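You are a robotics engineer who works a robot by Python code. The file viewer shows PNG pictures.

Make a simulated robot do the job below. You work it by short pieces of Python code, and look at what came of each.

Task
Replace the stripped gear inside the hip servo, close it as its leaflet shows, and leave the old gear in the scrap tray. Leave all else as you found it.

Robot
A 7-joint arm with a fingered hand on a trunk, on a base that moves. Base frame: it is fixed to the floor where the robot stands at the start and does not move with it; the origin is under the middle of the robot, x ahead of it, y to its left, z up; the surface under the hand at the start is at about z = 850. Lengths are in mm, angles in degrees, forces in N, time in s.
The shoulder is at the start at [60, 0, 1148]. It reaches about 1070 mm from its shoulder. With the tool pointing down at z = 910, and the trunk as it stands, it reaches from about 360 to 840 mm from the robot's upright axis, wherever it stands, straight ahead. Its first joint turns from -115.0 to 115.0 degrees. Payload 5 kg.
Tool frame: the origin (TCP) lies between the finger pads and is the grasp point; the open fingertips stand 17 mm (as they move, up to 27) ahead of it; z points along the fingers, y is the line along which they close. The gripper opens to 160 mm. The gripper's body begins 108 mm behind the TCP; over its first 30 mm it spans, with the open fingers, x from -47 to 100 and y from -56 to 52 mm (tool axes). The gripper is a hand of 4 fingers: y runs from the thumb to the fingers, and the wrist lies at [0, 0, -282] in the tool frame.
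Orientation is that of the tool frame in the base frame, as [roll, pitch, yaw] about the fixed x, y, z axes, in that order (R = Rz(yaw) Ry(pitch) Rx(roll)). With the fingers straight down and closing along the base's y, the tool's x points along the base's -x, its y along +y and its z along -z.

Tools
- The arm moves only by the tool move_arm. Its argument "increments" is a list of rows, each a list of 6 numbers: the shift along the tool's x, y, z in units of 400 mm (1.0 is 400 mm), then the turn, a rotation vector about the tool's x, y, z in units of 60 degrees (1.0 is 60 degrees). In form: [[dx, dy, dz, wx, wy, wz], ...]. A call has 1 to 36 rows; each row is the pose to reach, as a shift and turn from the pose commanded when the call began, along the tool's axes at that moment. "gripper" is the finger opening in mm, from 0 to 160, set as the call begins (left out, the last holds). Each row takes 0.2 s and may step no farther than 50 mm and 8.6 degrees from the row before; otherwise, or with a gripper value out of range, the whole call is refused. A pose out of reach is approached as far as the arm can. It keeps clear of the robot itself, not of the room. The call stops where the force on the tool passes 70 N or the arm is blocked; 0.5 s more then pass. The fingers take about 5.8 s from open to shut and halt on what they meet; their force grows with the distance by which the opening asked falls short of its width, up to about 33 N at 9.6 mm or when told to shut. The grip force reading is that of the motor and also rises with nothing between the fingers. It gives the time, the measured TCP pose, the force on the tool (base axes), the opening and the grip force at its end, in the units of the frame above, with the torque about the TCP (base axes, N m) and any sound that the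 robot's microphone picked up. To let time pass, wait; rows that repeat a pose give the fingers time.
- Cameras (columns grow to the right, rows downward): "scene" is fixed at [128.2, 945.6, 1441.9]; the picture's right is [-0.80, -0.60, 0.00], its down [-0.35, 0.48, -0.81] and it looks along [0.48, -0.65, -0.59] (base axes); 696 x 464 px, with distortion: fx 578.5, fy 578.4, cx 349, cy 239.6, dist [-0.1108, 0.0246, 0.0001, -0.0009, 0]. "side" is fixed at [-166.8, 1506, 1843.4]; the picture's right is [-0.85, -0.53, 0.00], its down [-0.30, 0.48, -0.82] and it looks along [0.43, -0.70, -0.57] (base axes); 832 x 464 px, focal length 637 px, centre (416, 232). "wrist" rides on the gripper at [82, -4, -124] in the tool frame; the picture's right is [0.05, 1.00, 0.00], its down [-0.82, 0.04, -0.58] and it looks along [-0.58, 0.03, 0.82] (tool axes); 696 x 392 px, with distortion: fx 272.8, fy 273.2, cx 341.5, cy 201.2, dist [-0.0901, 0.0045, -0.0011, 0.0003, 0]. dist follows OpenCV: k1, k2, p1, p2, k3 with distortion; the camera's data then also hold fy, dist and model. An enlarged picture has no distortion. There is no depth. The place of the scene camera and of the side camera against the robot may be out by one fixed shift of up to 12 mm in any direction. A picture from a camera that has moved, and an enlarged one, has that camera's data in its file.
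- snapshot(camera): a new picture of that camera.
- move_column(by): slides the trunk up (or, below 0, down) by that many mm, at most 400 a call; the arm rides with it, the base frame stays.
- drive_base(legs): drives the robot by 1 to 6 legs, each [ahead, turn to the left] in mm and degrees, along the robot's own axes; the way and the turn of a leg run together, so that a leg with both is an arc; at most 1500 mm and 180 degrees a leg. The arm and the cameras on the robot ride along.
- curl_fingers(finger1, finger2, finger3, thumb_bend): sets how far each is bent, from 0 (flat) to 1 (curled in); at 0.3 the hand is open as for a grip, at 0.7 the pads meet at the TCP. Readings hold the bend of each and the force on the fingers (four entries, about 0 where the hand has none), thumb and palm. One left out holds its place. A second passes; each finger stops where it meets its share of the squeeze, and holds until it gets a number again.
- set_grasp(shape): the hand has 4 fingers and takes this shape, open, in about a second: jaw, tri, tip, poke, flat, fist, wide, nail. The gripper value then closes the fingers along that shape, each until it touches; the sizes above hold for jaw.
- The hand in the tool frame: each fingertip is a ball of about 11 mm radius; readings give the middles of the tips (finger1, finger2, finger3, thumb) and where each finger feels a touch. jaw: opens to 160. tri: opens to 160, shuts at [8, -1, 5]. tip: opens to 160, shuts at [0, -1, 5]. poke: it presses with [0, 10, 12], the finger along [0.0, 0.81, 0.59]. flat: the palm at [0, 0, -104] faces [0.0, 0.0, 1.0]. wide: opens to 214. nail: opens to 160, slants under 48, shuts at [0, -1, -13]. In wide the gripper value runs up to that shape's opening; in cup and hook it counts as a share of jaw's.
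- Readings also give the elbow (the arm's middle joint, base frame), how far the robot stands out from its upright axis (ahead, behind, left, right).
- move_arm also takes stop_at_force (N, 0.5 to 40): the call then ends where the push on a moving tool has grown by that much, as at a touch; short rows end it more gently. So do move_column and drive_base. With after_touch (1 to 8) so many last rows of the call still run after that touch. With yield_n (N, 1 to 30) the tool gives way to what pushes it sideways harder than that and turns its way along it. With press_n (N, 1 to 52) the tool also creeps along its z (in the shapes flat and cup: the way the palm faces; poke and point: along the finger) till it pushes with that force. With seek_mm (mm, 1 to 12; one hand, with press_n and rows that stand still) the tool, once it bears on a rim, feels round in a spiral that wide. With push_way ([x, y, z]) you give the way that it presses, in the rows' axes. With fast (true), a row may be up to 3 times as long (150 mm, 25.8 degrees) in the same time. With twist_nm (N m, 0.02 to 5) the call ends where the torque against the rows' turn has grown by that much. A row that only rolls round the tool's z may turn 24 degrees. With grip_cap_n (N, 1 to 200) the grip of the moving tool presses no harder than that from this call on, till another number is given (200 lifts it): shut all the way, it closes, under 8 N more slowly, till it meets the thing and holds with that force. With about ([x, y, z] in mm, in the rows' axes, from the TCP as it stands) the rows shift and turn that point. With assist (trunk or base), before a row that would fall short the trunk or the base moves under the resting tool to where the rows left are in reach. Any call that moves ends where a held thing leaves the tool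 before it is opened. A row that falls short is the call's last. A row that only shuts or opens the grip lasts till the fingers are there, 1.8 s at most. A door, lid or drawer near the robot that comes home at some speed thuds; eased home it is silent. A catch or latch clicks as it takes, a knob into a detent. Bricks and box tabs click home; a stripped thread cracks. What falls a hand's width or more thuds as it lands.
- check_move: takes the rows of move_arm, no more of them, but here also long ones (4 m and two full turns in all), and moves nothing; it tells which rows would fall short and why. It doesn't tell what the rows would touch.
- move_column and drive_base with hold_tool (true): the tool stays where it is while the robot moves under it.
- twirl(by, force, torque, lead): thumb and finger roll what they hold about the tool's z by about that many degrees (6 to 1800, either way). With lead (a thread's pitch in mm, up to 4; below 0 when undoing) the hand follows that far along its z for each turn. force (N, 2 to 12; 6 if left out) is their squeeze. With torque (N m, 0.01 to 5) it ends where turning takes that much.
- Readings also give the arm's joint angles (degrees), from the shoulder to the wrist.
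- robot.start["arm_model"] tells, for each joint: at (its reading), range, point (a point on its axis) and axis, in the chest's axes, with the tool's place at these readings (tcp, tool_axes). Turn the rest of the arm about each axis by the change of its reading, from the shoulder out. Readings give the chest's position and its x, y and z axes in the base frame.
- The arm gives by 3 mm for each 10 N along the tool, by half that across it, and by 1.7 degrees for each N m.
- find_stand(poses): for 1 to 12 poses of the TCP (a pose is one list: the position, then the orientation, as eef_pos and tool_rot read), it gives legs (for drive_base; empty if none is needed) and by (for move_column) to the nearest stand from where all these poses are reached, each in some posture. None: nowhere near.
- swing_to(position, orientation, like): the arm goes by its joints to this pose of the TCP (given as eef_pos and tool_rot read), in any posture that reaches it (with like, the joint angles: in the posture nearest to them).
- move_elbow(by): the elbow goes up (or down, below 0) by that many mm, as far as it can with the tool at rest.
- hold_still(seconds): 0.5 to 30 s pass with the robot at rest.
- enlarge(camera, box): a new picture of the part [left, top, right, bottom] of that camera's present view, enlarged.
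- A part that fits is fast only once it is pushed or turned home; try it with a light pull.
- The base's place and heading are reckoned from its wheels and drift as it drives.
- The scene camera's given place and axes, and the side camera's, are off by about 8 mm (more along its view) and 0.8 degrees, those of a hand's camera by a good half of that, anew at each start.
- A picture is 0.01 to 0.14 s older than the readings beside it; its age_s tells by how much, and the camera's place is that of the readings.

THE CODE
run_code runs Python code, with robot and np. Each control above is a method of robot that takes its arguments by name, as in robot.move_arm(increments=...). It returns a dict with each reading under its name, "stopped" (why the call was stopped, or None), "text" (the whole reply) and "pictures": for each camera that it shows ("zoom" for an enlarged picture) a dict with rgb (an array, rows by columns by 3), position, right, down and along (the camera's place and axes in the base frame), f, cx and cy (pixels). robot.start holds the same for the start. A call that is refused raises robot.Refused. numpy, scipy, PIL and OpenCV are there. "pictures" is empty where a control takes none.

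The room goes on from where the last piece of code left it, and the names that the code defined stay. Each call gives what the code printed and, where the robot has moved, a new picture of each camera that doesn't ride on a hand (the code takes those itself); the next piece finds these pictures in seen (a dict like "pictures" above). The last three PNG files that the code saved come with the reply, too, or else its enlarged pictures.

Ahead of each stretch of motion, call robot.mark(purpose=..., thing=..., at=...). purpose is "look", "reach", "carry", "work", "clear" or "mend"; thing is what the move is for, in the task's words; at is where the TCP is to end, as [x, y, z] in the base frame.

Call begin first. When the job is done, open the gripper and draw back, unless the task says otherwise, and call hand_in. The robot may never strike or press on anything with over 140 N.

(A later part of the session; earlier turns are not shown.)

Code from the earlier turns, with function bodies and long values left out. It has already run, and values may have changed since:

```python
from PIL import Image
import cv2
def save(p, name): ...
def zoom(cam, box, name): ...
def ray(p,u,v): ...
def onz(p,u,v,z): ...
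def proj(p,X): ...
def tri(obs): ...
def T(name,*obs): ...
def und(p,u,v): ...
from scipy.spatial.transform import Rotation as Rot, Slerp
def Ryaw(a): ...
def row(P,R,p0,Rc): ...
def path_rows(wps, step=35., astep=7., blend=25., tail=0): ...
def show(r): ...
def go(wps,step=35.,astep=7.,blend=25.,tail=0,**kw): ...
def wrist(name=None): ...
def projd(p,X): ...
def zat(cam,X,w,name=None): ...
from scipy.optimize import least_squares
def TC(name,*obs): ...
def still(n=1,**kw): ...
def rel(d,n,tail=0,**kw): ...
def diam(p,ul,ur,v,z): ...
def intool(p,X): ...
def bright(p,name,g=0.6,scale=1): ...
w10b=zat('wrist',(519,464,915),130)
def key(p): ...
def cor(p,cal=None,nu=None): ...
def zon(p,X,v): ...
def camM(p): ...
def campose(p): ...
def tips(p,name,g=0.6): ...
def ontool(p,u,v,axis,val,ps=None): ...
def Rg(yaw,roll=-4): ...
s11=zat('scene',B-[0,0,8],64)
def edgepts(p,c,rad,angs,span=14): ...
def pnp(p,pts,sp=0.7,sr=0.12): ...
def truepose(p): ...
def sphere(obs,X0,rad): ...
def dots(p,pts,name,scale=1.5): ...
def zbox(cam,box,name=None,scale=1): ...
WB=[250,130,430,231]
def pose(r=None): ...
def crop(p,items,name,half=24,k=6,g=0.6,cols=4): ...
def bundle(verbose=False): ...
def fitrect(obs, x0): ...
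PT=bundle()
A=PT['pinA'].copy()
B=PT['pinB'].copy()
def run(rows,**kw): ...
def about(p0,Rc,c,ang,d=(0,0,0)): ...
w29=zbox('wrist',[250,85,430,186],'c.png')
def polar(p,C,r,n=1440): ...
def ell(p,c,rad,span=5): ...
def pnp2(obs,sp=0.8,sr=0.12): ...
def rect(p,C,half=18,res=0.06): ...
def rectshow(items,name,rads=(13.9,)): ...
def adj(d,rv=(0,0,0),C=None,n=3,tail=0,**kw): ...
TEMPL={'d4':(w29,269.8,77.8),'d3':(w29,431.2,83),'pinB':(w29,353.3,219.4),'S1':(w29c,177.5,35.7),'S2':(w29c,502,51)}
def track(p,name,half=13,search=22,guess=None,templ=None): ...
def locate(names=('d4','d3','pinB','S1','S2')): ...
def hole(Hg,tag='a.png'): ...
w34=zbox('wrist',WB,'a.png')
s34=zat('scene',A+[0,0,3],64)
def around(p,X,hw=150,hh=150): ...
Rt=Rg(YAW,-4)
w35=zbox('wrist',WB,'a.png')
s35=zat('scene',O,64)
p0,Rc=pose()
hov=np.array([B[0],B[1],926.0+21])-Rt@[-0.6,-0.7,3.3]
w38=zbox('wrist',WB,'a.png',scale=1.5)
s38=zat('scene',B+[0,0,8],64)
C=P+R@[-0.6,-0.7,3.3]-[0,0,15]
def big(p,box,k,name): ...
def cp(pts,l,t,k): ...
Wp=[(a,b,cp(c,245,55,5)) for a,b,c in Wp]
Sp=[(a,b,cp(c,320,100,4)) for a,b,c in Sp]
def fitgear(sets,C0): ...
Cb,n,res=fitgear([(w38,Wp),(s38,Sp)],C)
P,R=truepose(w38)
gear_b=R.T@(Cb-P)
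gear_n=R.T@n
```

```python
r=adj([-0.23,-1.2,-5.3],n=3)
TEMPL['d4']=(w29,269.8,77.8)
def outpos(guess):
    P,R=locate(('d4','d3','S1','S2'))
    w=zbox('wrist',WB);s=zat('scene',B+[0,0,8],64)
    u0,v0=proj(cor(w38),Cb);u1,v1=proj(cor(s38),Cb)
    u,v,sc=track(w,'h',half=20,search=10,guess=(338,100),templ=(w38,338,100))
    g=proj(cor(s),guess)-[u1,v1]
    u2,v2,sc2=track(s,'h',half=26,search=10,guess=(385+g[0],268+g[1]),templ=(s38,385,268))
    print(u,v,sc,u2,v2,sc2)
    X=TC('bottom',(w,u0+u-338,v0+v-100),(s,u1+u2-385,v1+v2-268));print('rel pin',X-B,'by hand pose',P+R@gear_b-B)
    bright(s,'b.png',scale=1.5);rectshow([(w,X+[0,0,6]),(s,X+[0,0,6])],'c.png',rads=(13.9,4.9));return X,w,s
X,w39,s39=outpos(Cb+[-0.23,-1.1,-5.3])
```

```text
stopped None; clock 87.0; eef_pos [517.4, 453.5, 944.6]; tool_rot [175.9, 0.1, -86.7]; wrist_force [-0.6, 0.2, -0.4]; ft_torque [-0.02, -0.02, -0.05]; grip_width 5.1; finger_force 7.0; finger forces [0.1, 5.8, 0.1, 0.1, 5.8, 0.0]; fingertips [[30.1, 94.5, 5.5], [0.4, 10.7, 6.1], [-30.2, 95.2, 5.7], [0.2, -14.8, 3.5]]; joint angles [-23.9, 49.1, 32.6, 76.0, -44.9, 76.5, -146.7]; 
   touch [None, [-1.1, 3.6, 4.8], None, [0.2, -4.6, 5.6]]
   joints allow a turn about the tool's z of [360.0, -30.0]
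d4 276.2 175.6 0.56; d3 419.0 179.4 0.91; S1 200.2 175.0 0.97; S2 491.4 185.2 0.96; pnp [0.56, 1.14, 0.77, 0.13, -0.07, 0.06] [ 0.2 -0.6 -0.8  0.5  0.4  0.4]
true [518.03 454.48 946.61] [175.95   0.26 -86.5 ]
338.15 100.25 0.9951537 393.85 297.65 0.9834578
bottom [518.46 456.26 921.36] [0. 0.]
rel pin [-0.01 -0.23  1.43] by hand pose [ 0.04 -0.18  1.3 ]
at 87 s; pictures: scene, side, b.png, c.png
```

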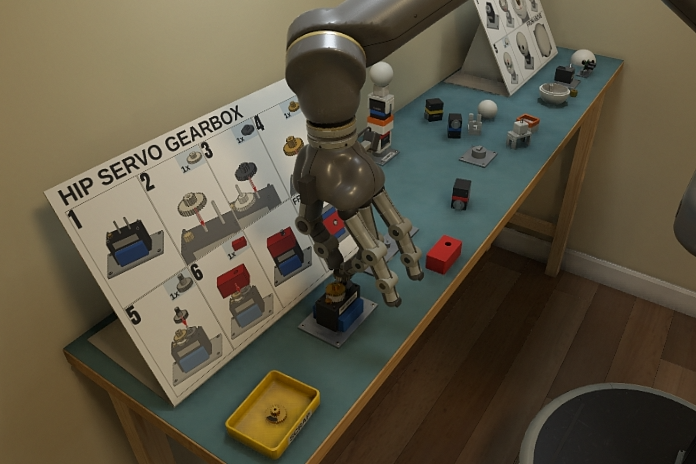

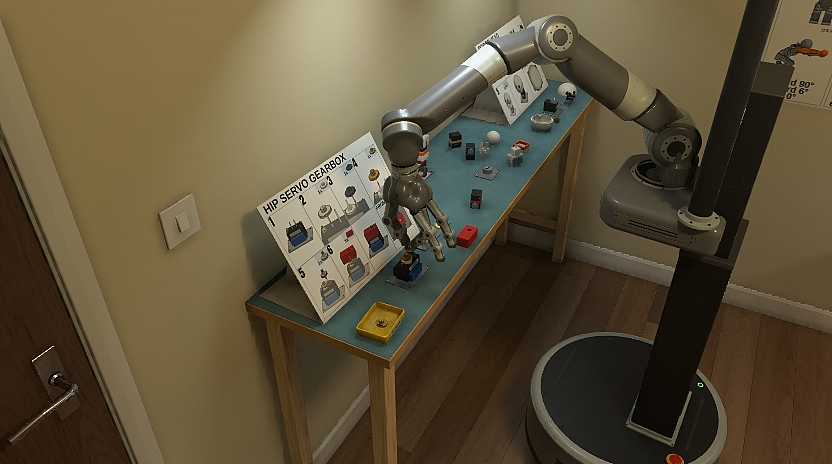

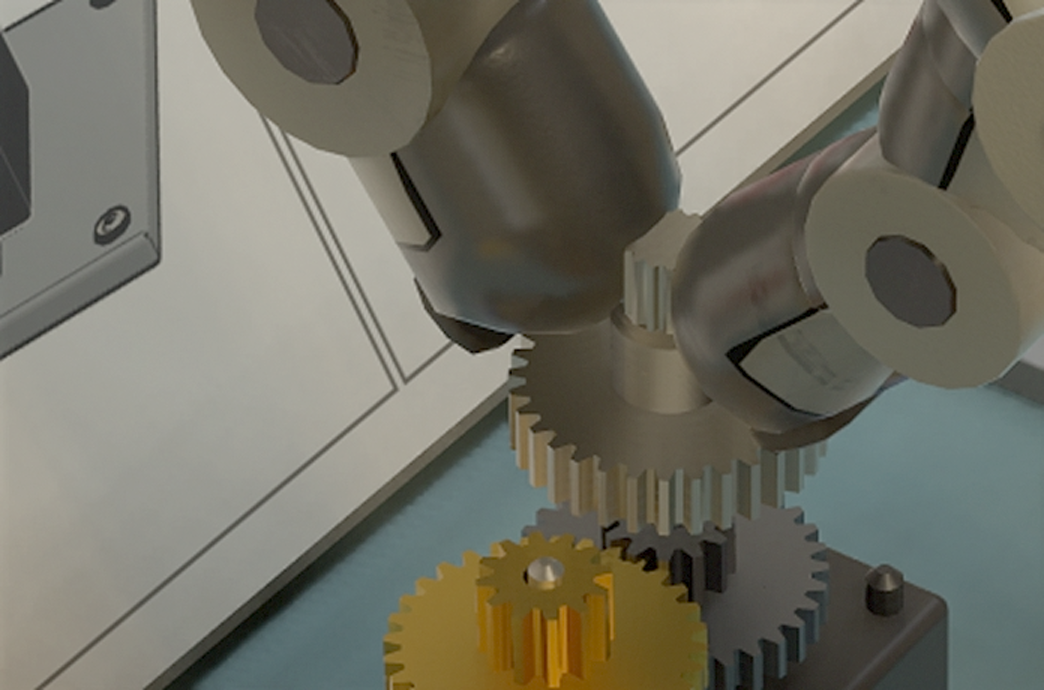

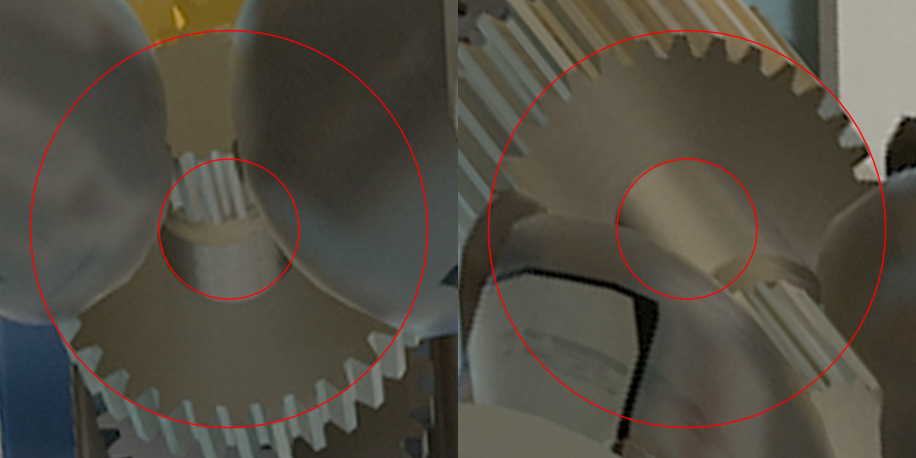

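```python
robot.mark(purpose='work',thing='output gear',at=[518.0,454.7,936.6])
p0,Rc=pose()
r=run([row(p0+[0.1,0.25-0.04*z,z],Rc,p0,Rc) for z in (-0.8,-1.6,-2.5,-3.6,-5,-6.5,-8,-9.3,-10.4)],stop_at_force=3)
X,w40,s40=outpos(X+[0,0.2,-9.6]);bright(w40,'a.png')
```

```text
stopped stopped in row 7: the force on the tool changed by as much as was asked; the commanded pose now lies on the row's line, as far along as the tool got; clock 88.9; eef_pos [517.8, 455.0, 941.9]; tool_rot [176.0, 0.1, -86.7]; wrist_force [0.9, -1.3, 1.9]; ft_torque [-0.05, 0.01, 0.0]; grip_width 5.1; finger_force 6.9; finger forces [0.0, 6.4, 0.0, 0.0, 6.8, 0.0]; fingertips [[30.1, 94.5, 5.5], [0.4, 10.7, 6.1], [-30.2, 95.2, 5.7], [-0.2, -14.9, 3.0]]; joint angles [-24.1, 49.5, 32.5, 75.9, -45.0, 76.1, -146.4]; 
   touch [None, [0.3, 3.4, 5.6], None, [0.5, -5.1, 4.8]]
   joints allow a turn about the tool's z of [360.0, -30.0]
   stopped in row 7 the force on the tool changed by as much as was asked; the commanded pose now lies on the row's line, as far along as the tool got
d4 279.6 188.2 0.5; d3 423.4 192.6 0.9; S1 199.8 187.2 0.98; S2 496.0 197.6 0.96; pnp [0.98, -0.78, -0.67, 0.08, -0.05, 0.04] [ 0.1 -0.7 -0.4  0.3  0.1  0.4]
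true [517.51 455.12 942.66] [175.98   0.29 -86.5 ]
335.75 99.45 0.9251816 397.35 344.65 0.13811079
bottom [517.6  457.73 915.03] [0.7 0.7]
rel pin [-0.87  1.23 -4.9 ] by hand pose [-0.46  0.46 -2.65]
at 89 s; pictures: scene, side, b.png, c.png, a.png
```

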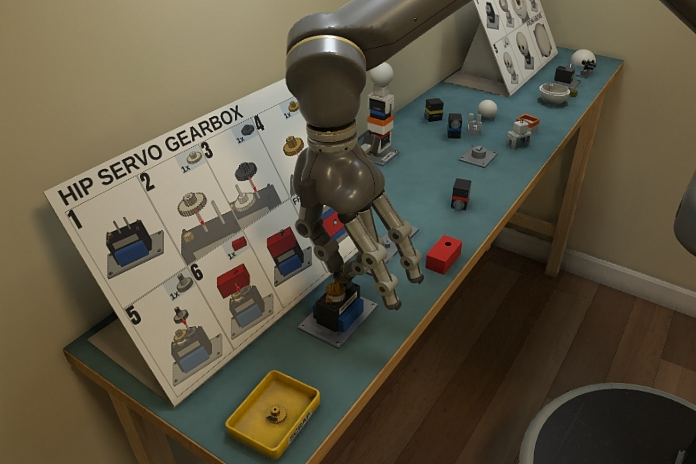

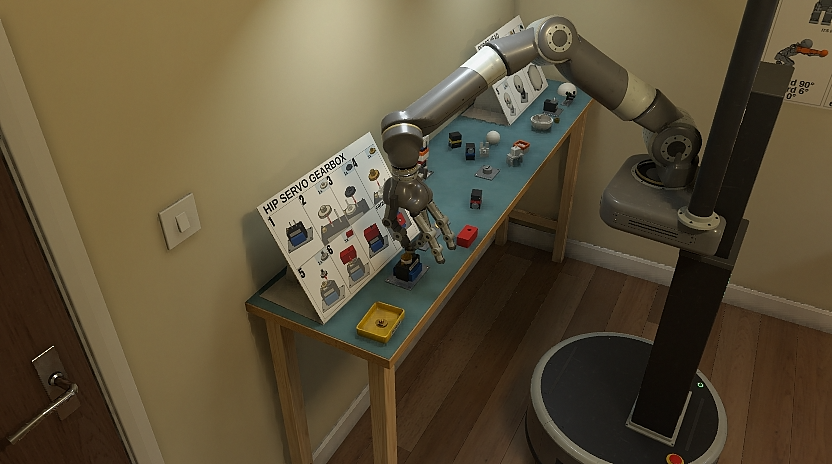

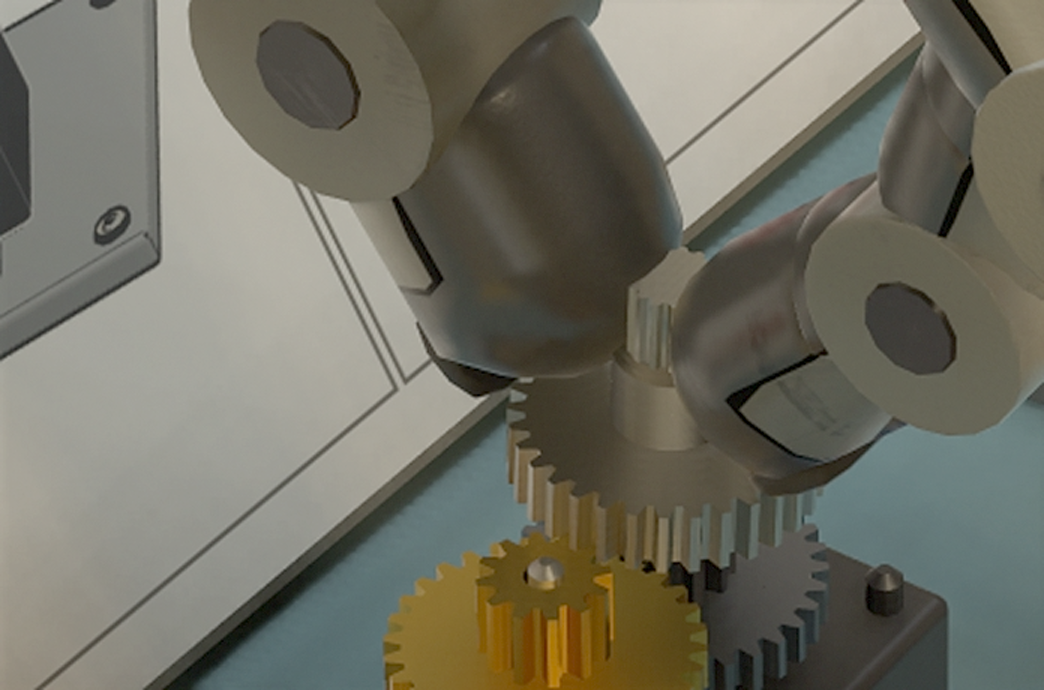

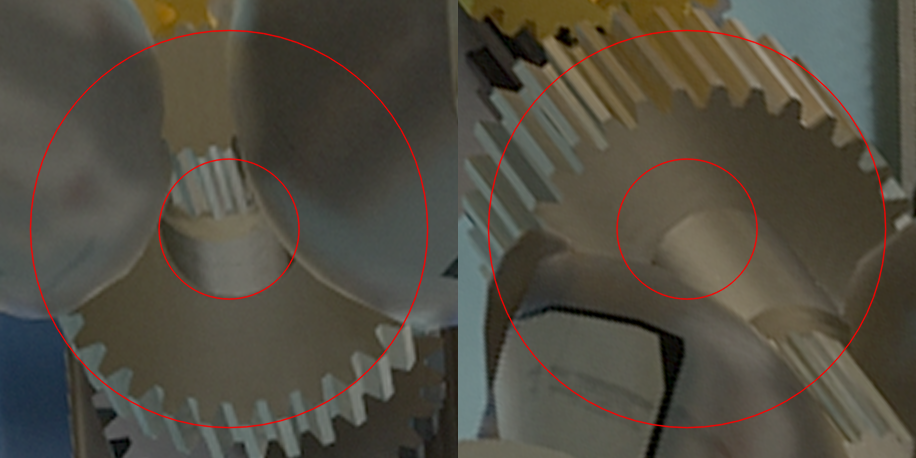

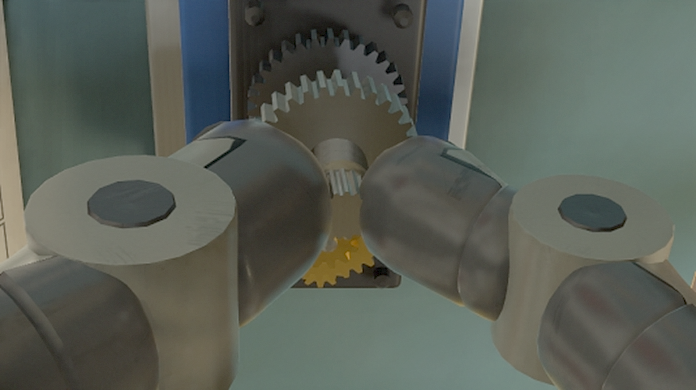

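```python
c0=Cb+6*n
for p,S in ((w38,Wp),(s38,Sp)):
    print(np.array([np.degrees(np.arctan2(*(onz(cor(p),u,v,c0[2])-c0)[[1,0]])) for u,v in S[0][2]]))
def rect2(p,C,name=None,half=8,res=0.025,rads=(),angs=()):
    im=rect(p,np.array(C,float),half,res);c=half/res
    for r_ in rads: cv2.circle(im,(int(c*16),)*2,int(r_/res*16),(255,0,0),1,cv2.LINE_AA,4)
    for a in angs: cv2.line(im,(int(c),int(c)),(int(c+2*c*np.cos(np.radians(a))),int(c-2*c*np.sin(np.radians(a)))),(0,255,0),1)
    return im
Image.fromarray(np.hstack([rect2(s38,[A[0],A[1],918.1],rads=(5.7,),angs=(93.6,273.6,3.6,183.6)),rect2(s40,[A[0],A[1],918.1],rads=(5.7,),angs=(93.6,273.6,3.6,183.6))])).save('a.png')
Image.fromarray(np.hstack([rect2(w40,[B[0],B[1],923.7],half=16,res=.05,rads=(13.85,4.9),angs=(93.6,273.6)),rect2(s40,[B[0],B[1],923.7],half=16,res=.05,rads=(13.85,4.9),angs=(93.6,273.6))])).save('b.png')
Image.fromarray(np.hstack([rect2(s11,(A+B)/2*[1,1,0]+[0,4,917.8],half=12,res=.04,angs=(93.6,273.6)),rect2(w10b,(A+B)/2*[1,1,0]+[0,4,917.8],half=12,res=.04,angs=(93.6,273.6))])).save('c.png')
```

```text
[ -42.47  -53.58  -65.09  -75.96  -87.28  -98.06 -109.29 -120.33 -131.72
 -143.23]
[ 57.08  68.77  80.49  92.2  103.71 115.   126.31 137.34 148.58 159.6 ]
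at 89 s; pictures: a.png, b.png, c.png
```

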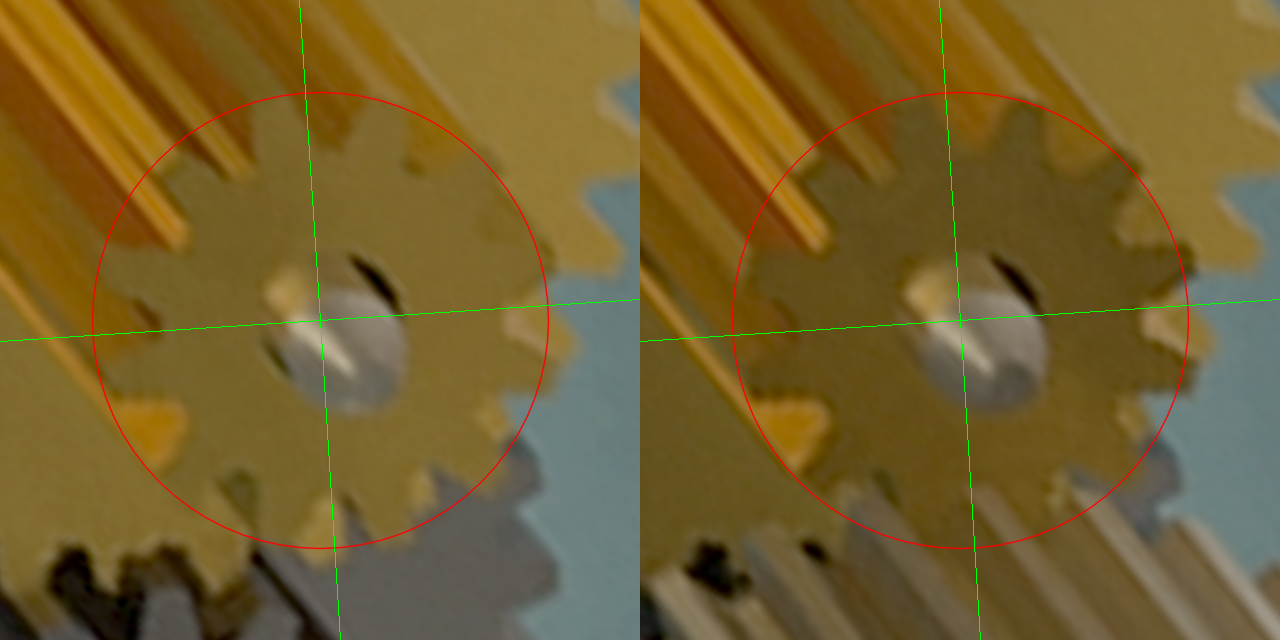

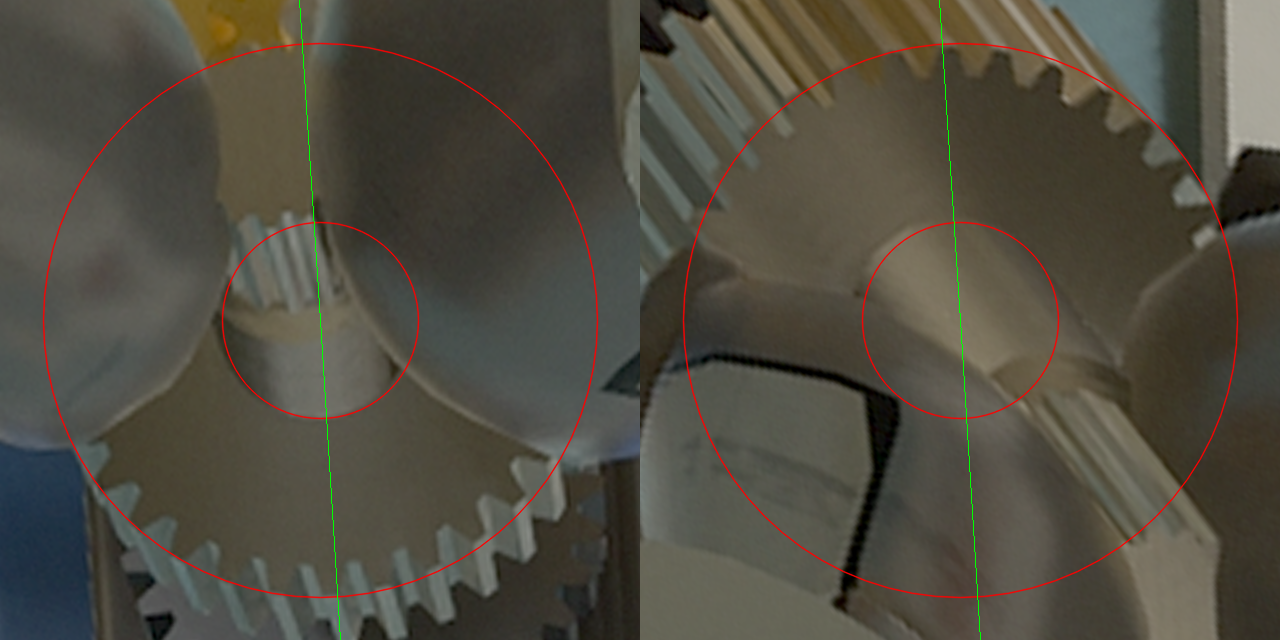

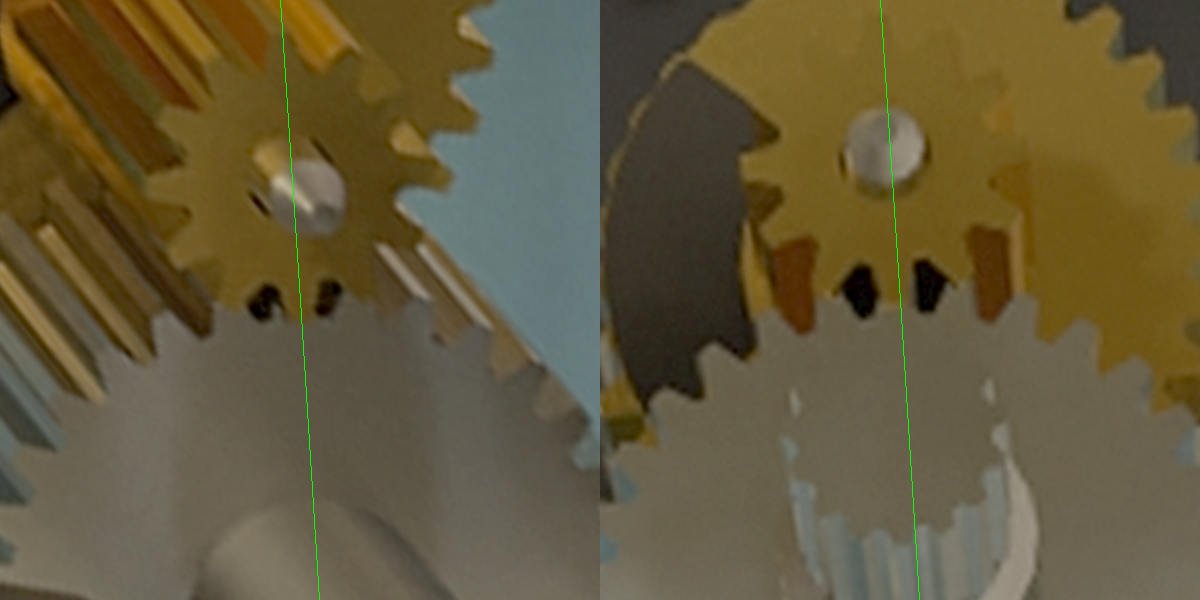

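```python
p0,Rc=pose();Cc=p0+Rc@gear_b
def rowd(d,ang):
    E=Rot.from_euler('z',ang,degrees=True).as_matrix();return row(Cc+E@(p0-Cc)+np.array(d,float),E@Rc,p0,Rc)
rows=[rowd([0.3,-0.5,0.4],1),rowd([0.45,-0.9,0.4],2),rowd([0.45,-0.9,0.2],3)]+[rowd([0.45,-0.9,z],3) for z in (-0.3,-1,-2,-3.2,-4.5,-5.6,-6.6)]
r=run(rows,stop_at_force=3)
P,R=locate(('d3','S1','S2'));print('by hand pose',P+R@gear_b-B)
w41=zbox('wrist',WB,'a.png');s41=zat('scene',B+[0,0,8],64);bright(s41,'b.png',scale=1.5)
```

```text
stopped stopped in row 7: the force on the tool changed by as much as was asked; the commanded pose now lies on the row's line, as far along as the tool got; clock 90.9; eef_pos [518.3, 452.7, 940.0]; tool_rot [176.1, 0.1, -83.8]; wrist_force [-0.1, -1.9, 1.3]; ft_torque [-0.01, 0.01, 0.0]; grip_width 5.1; finger_force 7.1; finger forces [0.1, 6.7, 0.0, 0.0, 6.5, 0.0]; fingertips [[30.1, 94.5, 5.5], [-0.1, 11.9, 6.3], [-30.2, 95.2, 5.7], [-0.2, -14.9, 3.0]]; joint angles [-23.9, 49.7, 32.8, 75.9, -45.6, 76.4, -149.2]; 
   touch [None, [-1.0, 3.0, 5.6], None, [0.3, -5.8, 4.6]]
   joints allow a turn about the tool's z of [360.0, -30.0]
   stopped in row 7 the force on the tool changed by as much as was asked; the commanded pose now lies on the row's line, as far along as the tool got
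d3 410.4 196.8 0.91; S1 191.0 178.8 0.98; S2 486.6 204.6 0.96; pnp [-0.61, -0.9, 0.11, 0.09, -0.03, 0.04] [ 0.3 -0.8 -0.7  0.3  0.4  0.5]
true [518.15 454.11 941.53] [175.96   0.23 -83.59]
by hand pose [ 0.08 -0.54 -3.77]
at 91 s; pictures: scene, side, a.png, b.png
```

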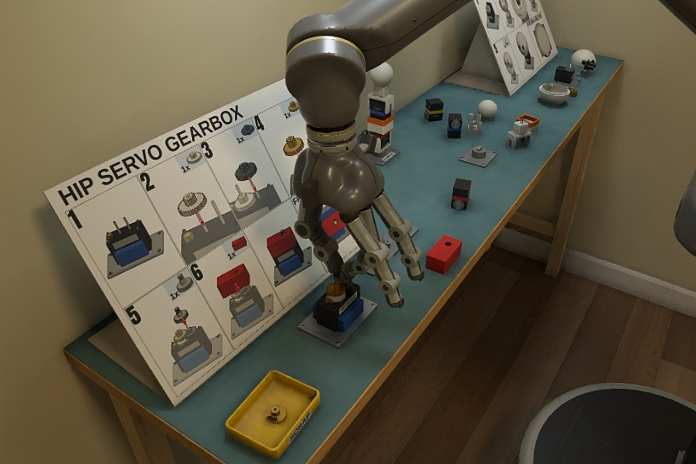

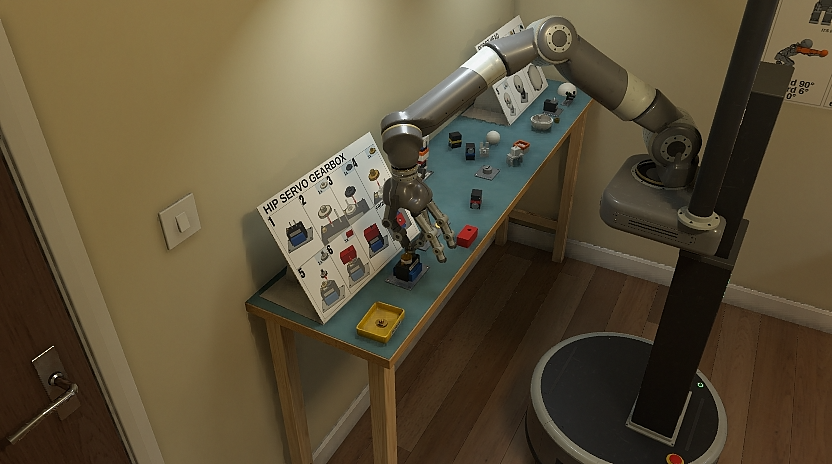

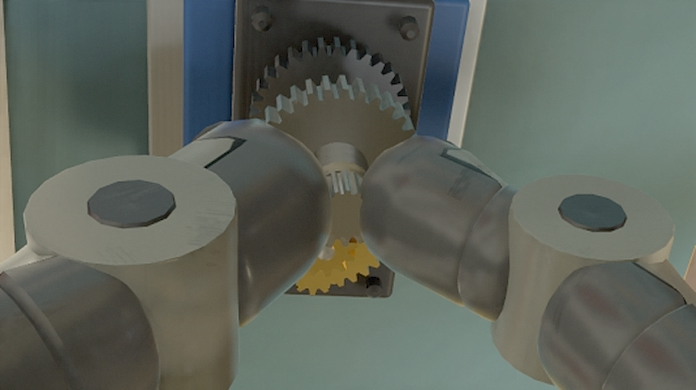

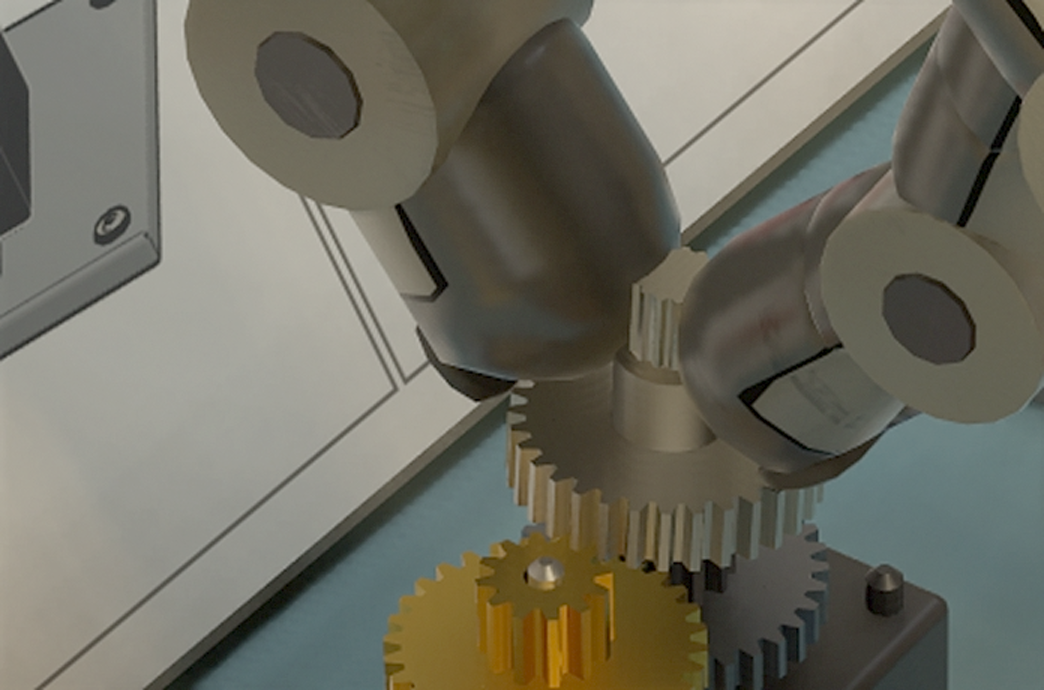

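```python
big(w41,(245,55,435,250),5,'a.png');big(s41,(325,155,560,390),4,'b.png')
Image.fromarray(np.hstack([rect2(s34,[A[0],A[1],910.3],half=16,res=.05,rads=(13.85,),angs=(93.6,273.6,3.6,183.6)),rect2(w34,[A[0],A[1],910.3],half=16,res=.05,rads=(13.85,),angs=(93.6,273.6,3.6,183.6))])).save('c.png')
```

```text
at 91 s; pictures: a.png, b.png, c.png
```

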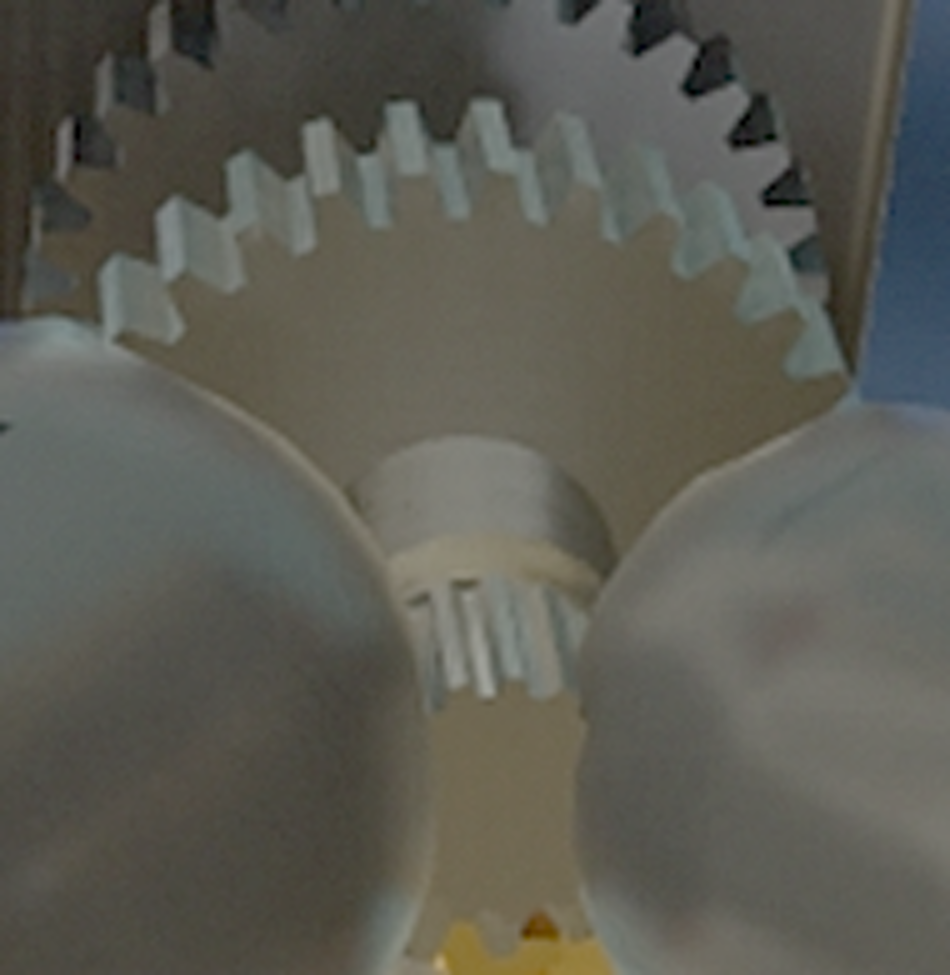

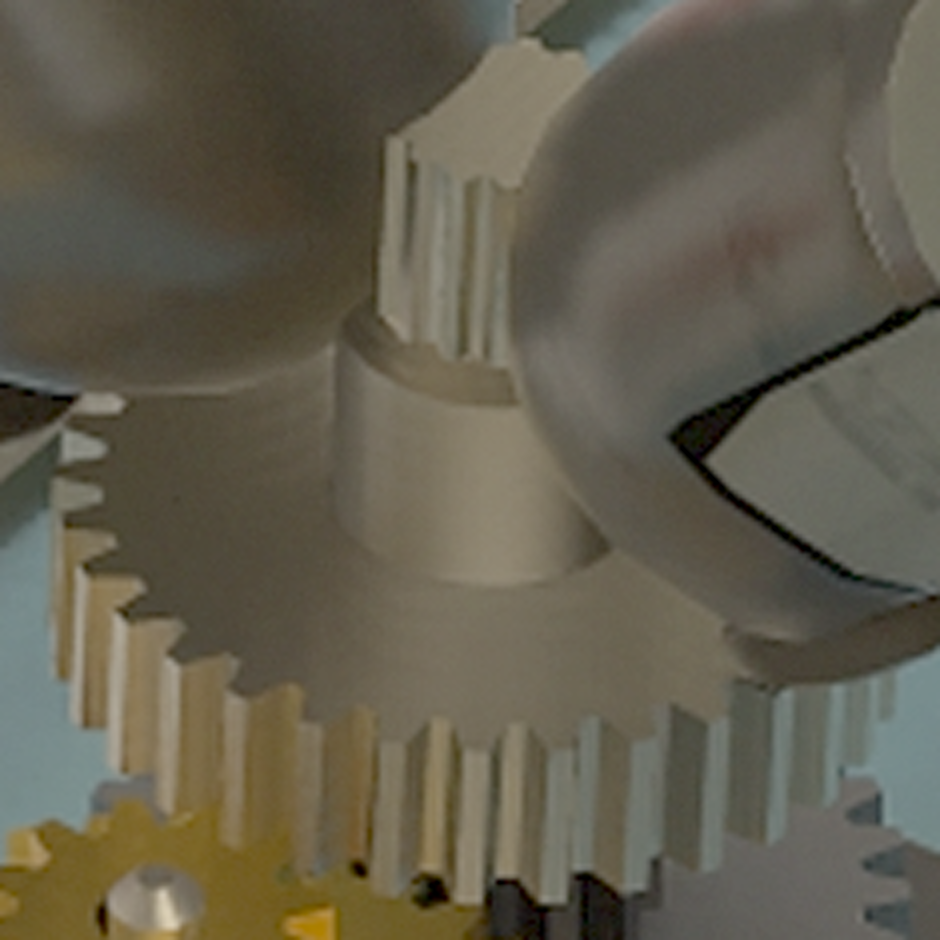

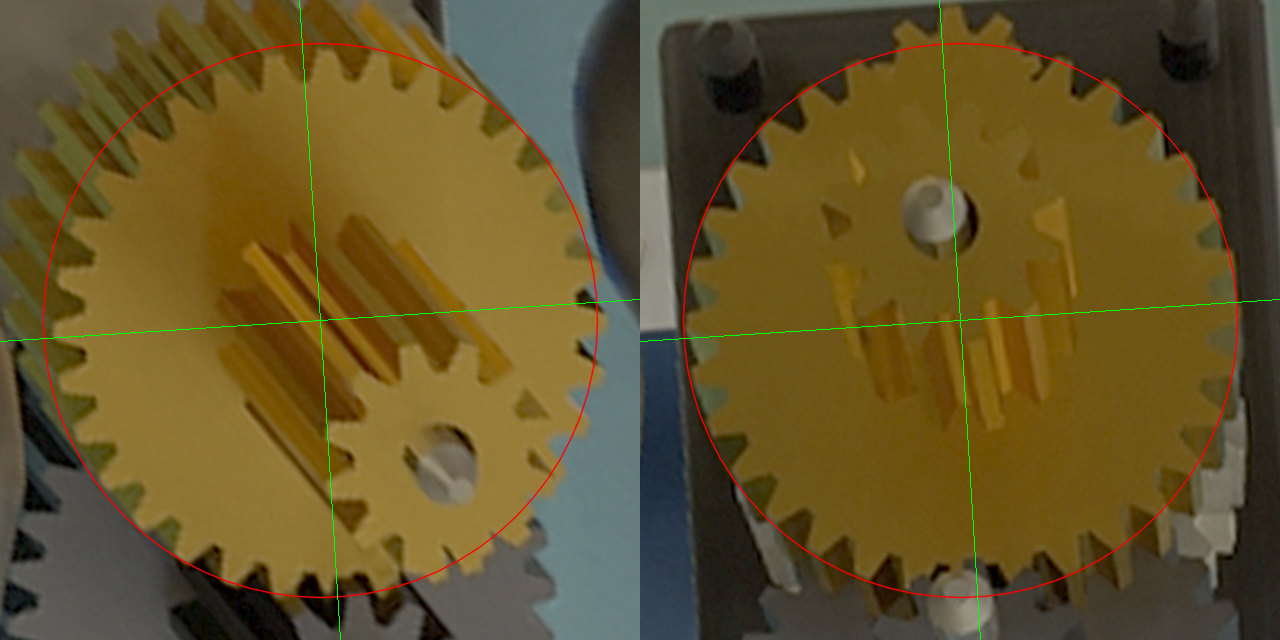

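```python
Wp=[(13.85,0,[(112,338),(173,276),(245,229),(324,194),(410,174),(500,171),(586,186),(667,213),(735,256),(794,310)]),
(13.85,-6,[(109,262),(167,202),(240,154),(317,120),(402,101),(487,100),(568,114),(648,145),(716,185)]),
(12.15,0,[(177,339),(233,289),(303,250),(378,226),(457,218),(537,222),(615,238),(688,272),(748,316),(793,372)]),
(4.85,0,[(358,490),(395,455),(440,438),(480,436),(525,446),(575,485),(605,530)]),
(3.9,15,[(436,706),(470,688),(510,685),(550,692),(440,921),(510,921)])]
Sp=[(13.85,0,[(82,567),(122,616),(172,660),(236,696),(311,724),(393,742),(478,750),(562,749),(644,740),(718,718)]),
(13.85,-6,[(76,722),(115,768),(165,812),(468,902),(552,902),(634,890),(710,868),(776,838)]),
(4.85,0,[(340,515),(375,556),(425,579),(480,586),(540,580),(600,554)]),
(3.9,15,[(396,140),(440,170),(478,180),(570,50),(525,37)])]
Wp=[(a,b,cp(c,245,55,5)) for a,b,c in Wp];Sp=[(a,b,cp(c,325,155,4)) for a,b,c in Sp]
Cb2,n2,res=fitgear([(w41,Wp),(s41,Sp)],B+[0,0,4])
c0=Cb2+6*n2
for p,S in ((w41,Wp),(s41,Sp)):
    print(np.array([np.degrees(np.arctan2(*(onz(cor(p),u,v,c0[2])-c0)[[1,0]])) for u,v in S[0][2]]))
P,R=truepose(w41);print(R.T@(Cb2-P),gear_b)
```

```text
bottom rel pin [-0.03  0.33 -3.04] tilt deg [-0.12 -4.83] rms 0.13536772144279796
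[ -30.72  -42.22  -53.15  -63.84  -74.56  -85.46  -96.2  -106.98 -117.54
 -128.53]
[ 53.36  65.26  77.26  89.45 102.   114.58 126.97 138.87 150.29 161.3 ]
[-2.57 -2.33 24.56] [-1.68 -2.39 25.29]
at 91 s; pictures: none, as the robot has not moved
```

```python
robot.mark(purpose='mend',thing='output gear',at=[518.1,455.8,944.0])
p0,Rc=pose();Cc=p0+(Cb2-P)
def rowx(d,ang):
    E=Rot.from_rotvec(np.array([np.cos(np.radians(5)),np.sin(np.radians(5)),0])*ang,degrees=True).as_matrix();return row(Cc+E@(p0-Cc)+np.array(d,float),E@Rc,p0,Rc)
rows=[rowx([0,-0.2,1.2],-0.5),rowx([0,-0.6,2.1],-2),rowx([0,-1.0,2.7],-4),rowx([0,-1.3,3.1],-5.8),rowx([0,-1.5,3.3],-6.8)]
r=run(rows+[rows[-1]])
P,R=locate(('d3','S1','S2'));print('by hand pose',P+R@np.array([-2.57,-2.33,24.56])-B)
w42=zbox('wrist',WB);s42=zat('scene',B+[0,0,8],64)
big(w42,(245,55,435,250),5,'a.png');big(s42,(325,155,560,390),4,'b.png')
```

```text
stopped None; clock 92.2; eef_pos [517.7, 455.4, 944.7]; tool_rot [175.5, -6.8, -83.5]; wrist_force [0.7, 1.0, 0.4]; ft_torque [0.01, -0.01, 0.01]; grip_width 5.2; finger_force 7.6; finger forces [0.0, 6.2, 0.0, 0.0, 6.3, 0.1]; fingertips [[30.1, 94.5, 5.5], [-0.1, 11.9, 6.3], [-30.2, 95.2, 5.7], [-0.2, -14.9, 3.0]]; joint angles [-29.7, 52.1, 28.9, 69.1, -50.7, 86.7, -151.6]; 
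   touch [None, [-1.2, 2.6, 5.3], None, [0.2, -4.8, 5.3]]
   joints allow a turn about the tool's z of [360.0, -20.0]
d3 410.6 198.2 0.98; S1 198.2 181.8 0.98; S2 481.4 206.2 0.95; pnp [-0.44, -1.03, -0.38, 0.16, -0.07, 0.1] [ 0.5 -1.1 -0.7  0.6  0.1  0.5]
true [517.72 455.91 944.87] [175.62  -6.63 -83.47]
by hand pose [-0.27 -0.83  0.15]
at 92 s; pictures: scene, side, a.png, b.png
```

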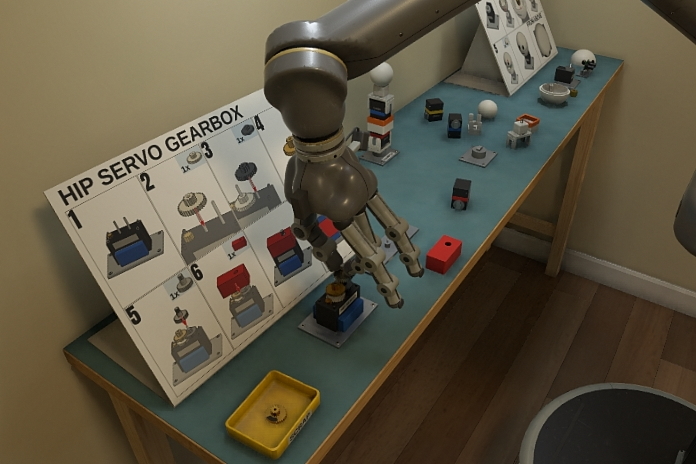

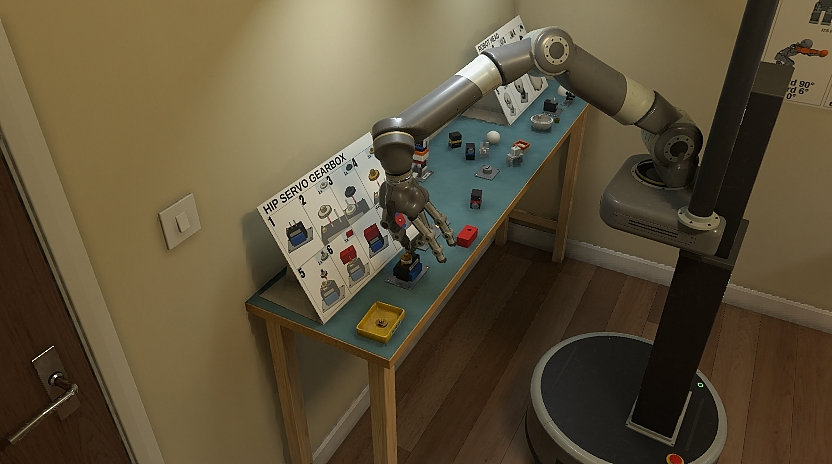

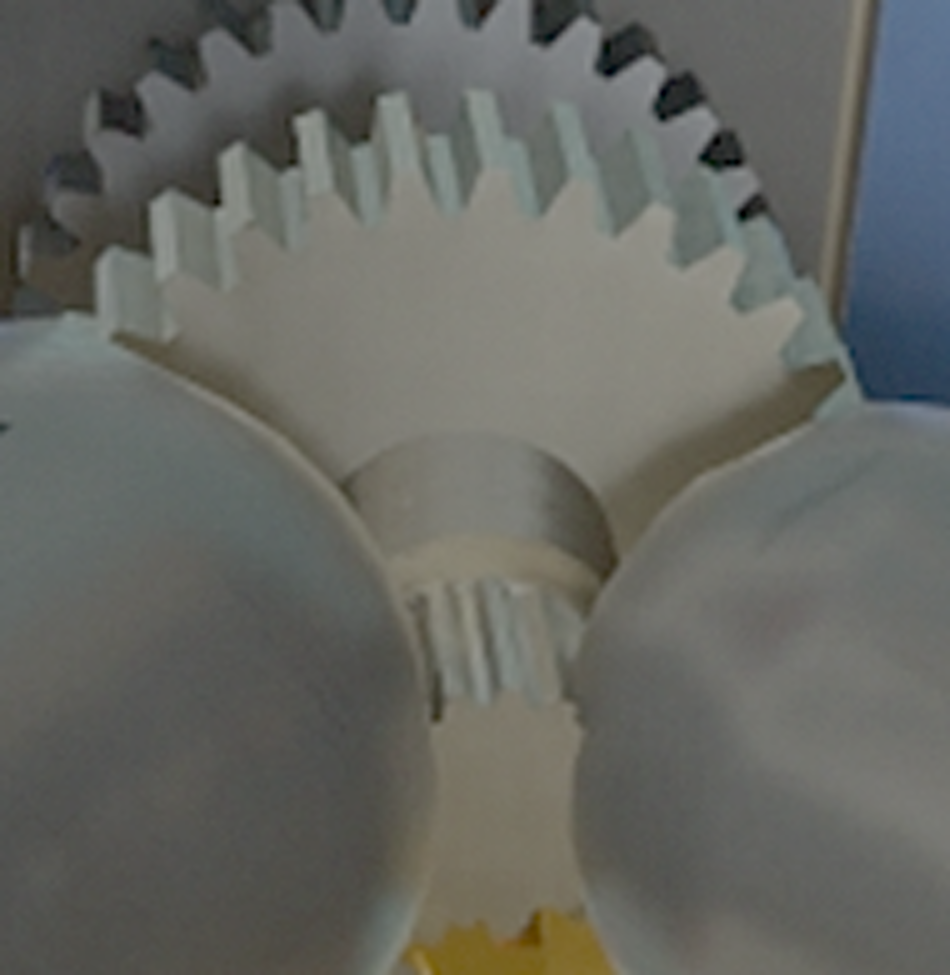

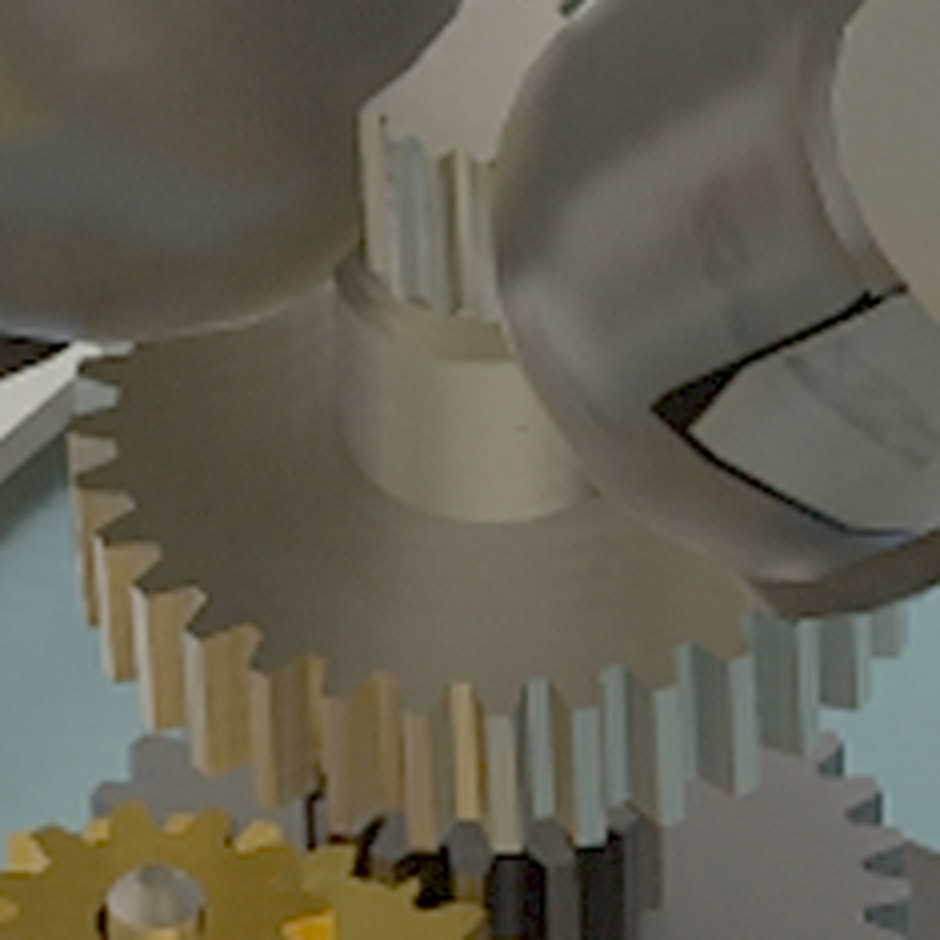

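```python
Wp=[(13.85,0,[(112,335),(170,276),(241,229),(321,193),(407,173),(496,168),(582,180),(664,206),(733,246),(795,301),(838,363)]),
(13.85,-6,[(105,255),(161,196),(230,147),(309,112),(393,93),(480,91),(563,102)]),
(12.15,0,[(175,338),(229,287),(298,247),(373,223),(452,213),(532,215),(610,231),(681,263),(741,305),(790,360)]),
(4.85,0,[(350,488),(390,450),(435,432),(475,429),(522,439),(575,472),(608,522)]),
(3.9,15,[(436,718),(468,698),(510,694),(555,703),(440,931),(510,933)])]
Sp=[(13.85,0,[(100,534),(140,588),(195,634),(262,672),(337,697),(418,712),(502,715),(586,707),(667,687),(741,657)]),
(13.85,-6,[(110,678),(152,728),(205,773),(270,808),(424,850),(508,853),(591,846),(672,826),(746,793),(810,753)]),
(4.85,0,[(352,460),(390,500),(440,520),(490,524),(545,515),(592,493)]),
(3.9,15,[(372,112),(420,143),(463,152)])]
Wp=[(a,b,cp(c,245,55,5)) for a,b,c in Wp];Sp=[(a,b,cp(c,325,155,4)) for a,b,c in Sp]
Cb3,n3,res=fitgear([(w42,Wp),(s42,Sp)],B+[0,0,6])
c0=Cb3+6*n3
for p,S in ((w42,Wp),(s42,Sp)):
    print(np.array([np.degrees(np.arctan2(*(onz(cor(p),u,v,c0[2])-c0)[[1,0]])) for u,v in S[0][2]]))
P,R=truepose(w42);gear_b3=R.T@(Cb3-P);print(gear_b3,gear_b)
```

```text
bottom rel pin [-0.25 -1.26 -0.09] tilt deg [-0.6   4.24] rms 0.16280260540849395
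[ -28.6   -39.68  -50.94  -62.47  -74.03  -85.7   -97.14 -108.57 -119.32
 -130.71 -141.31]
[ 62.11  74.12  85.59  96.76 107.22 117.58 127.88 138.3  149.01 159.95]
[-2.17 -2.33 24.85] [-1.68 -2.39 25.29]
at 92 s; pictures: none, as the robot has not moved
```

```python
r=adj([0.25,0.7,-0.1],n=2)
P,R=locate(('d3','S1','S2'));print('by hand pose',P+R@gear_b3-B)
w43=zbox('wrist',WB);s43=zat('scene',B+[0,0,8],64)
print(track(w43,'h',half=20,search=10,guess=(338,100),templ=(w42,338,100)),track(s43,'h',half=26,search=14,guess=(400,310),templ=(s42,400,310)),proj(cor(s43),P+R@gear_b3)-proj(cor(s42),Cb3))
```

```text
stopped None; clock 92.7; eef_pos [517.7, 455.7, 943.8]; tool_rot [175.5, -6.8, -83.6]; wrist_force [-0.7, 0.5, -0.8]; ft_torque [0.01, -0.01, 0.01]; grip_width 5.2; finger_force 6.9; finger forces [0.0, 6.2, 0.0, 0.1, 6.3, 0.0]; fingertips [[30.1, 94.5, 5.5], [-0.1, 11.9, 6.3], [-30.2, 95.2, 5.7], [-0.2, -14.9, 3.0]]; joint angles [-29.8, 52.1, 28.9, 69.0, -50.7, 86.7, -151.6]; 
   touch [None, [-0.5, 2.4, 5.4], None, [0.1, -5.2, 5.1]]
   joints allow a turn about the tool's z of [360.0, -20.0]
d3 415.8 187.4 0.97; S1 203.2 173.4 0.97; S2 486.2 197.4 0.96; pnp [0.44, 0.41, -0.43, 0.16, -0.09, 0.07] [ 0.4 -0.8 -0.5  0.5 -0.1  0.5]
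true [518.06 456.   946.01] [175.62  -6.56 -83.51]
by hand pose [ 0.08 -1.13  1.05]
(np.float64(338.15), np.float64(98.85), np.float32(0.98158103)) (np.float64(398.25), np.float64(306.55), np.float32(0.9799113)) [-2.7  -7.26]
at 93 s; pictures: scene, side, 396_zoom.png, 397_zoom.png, 399_zoom.png
```

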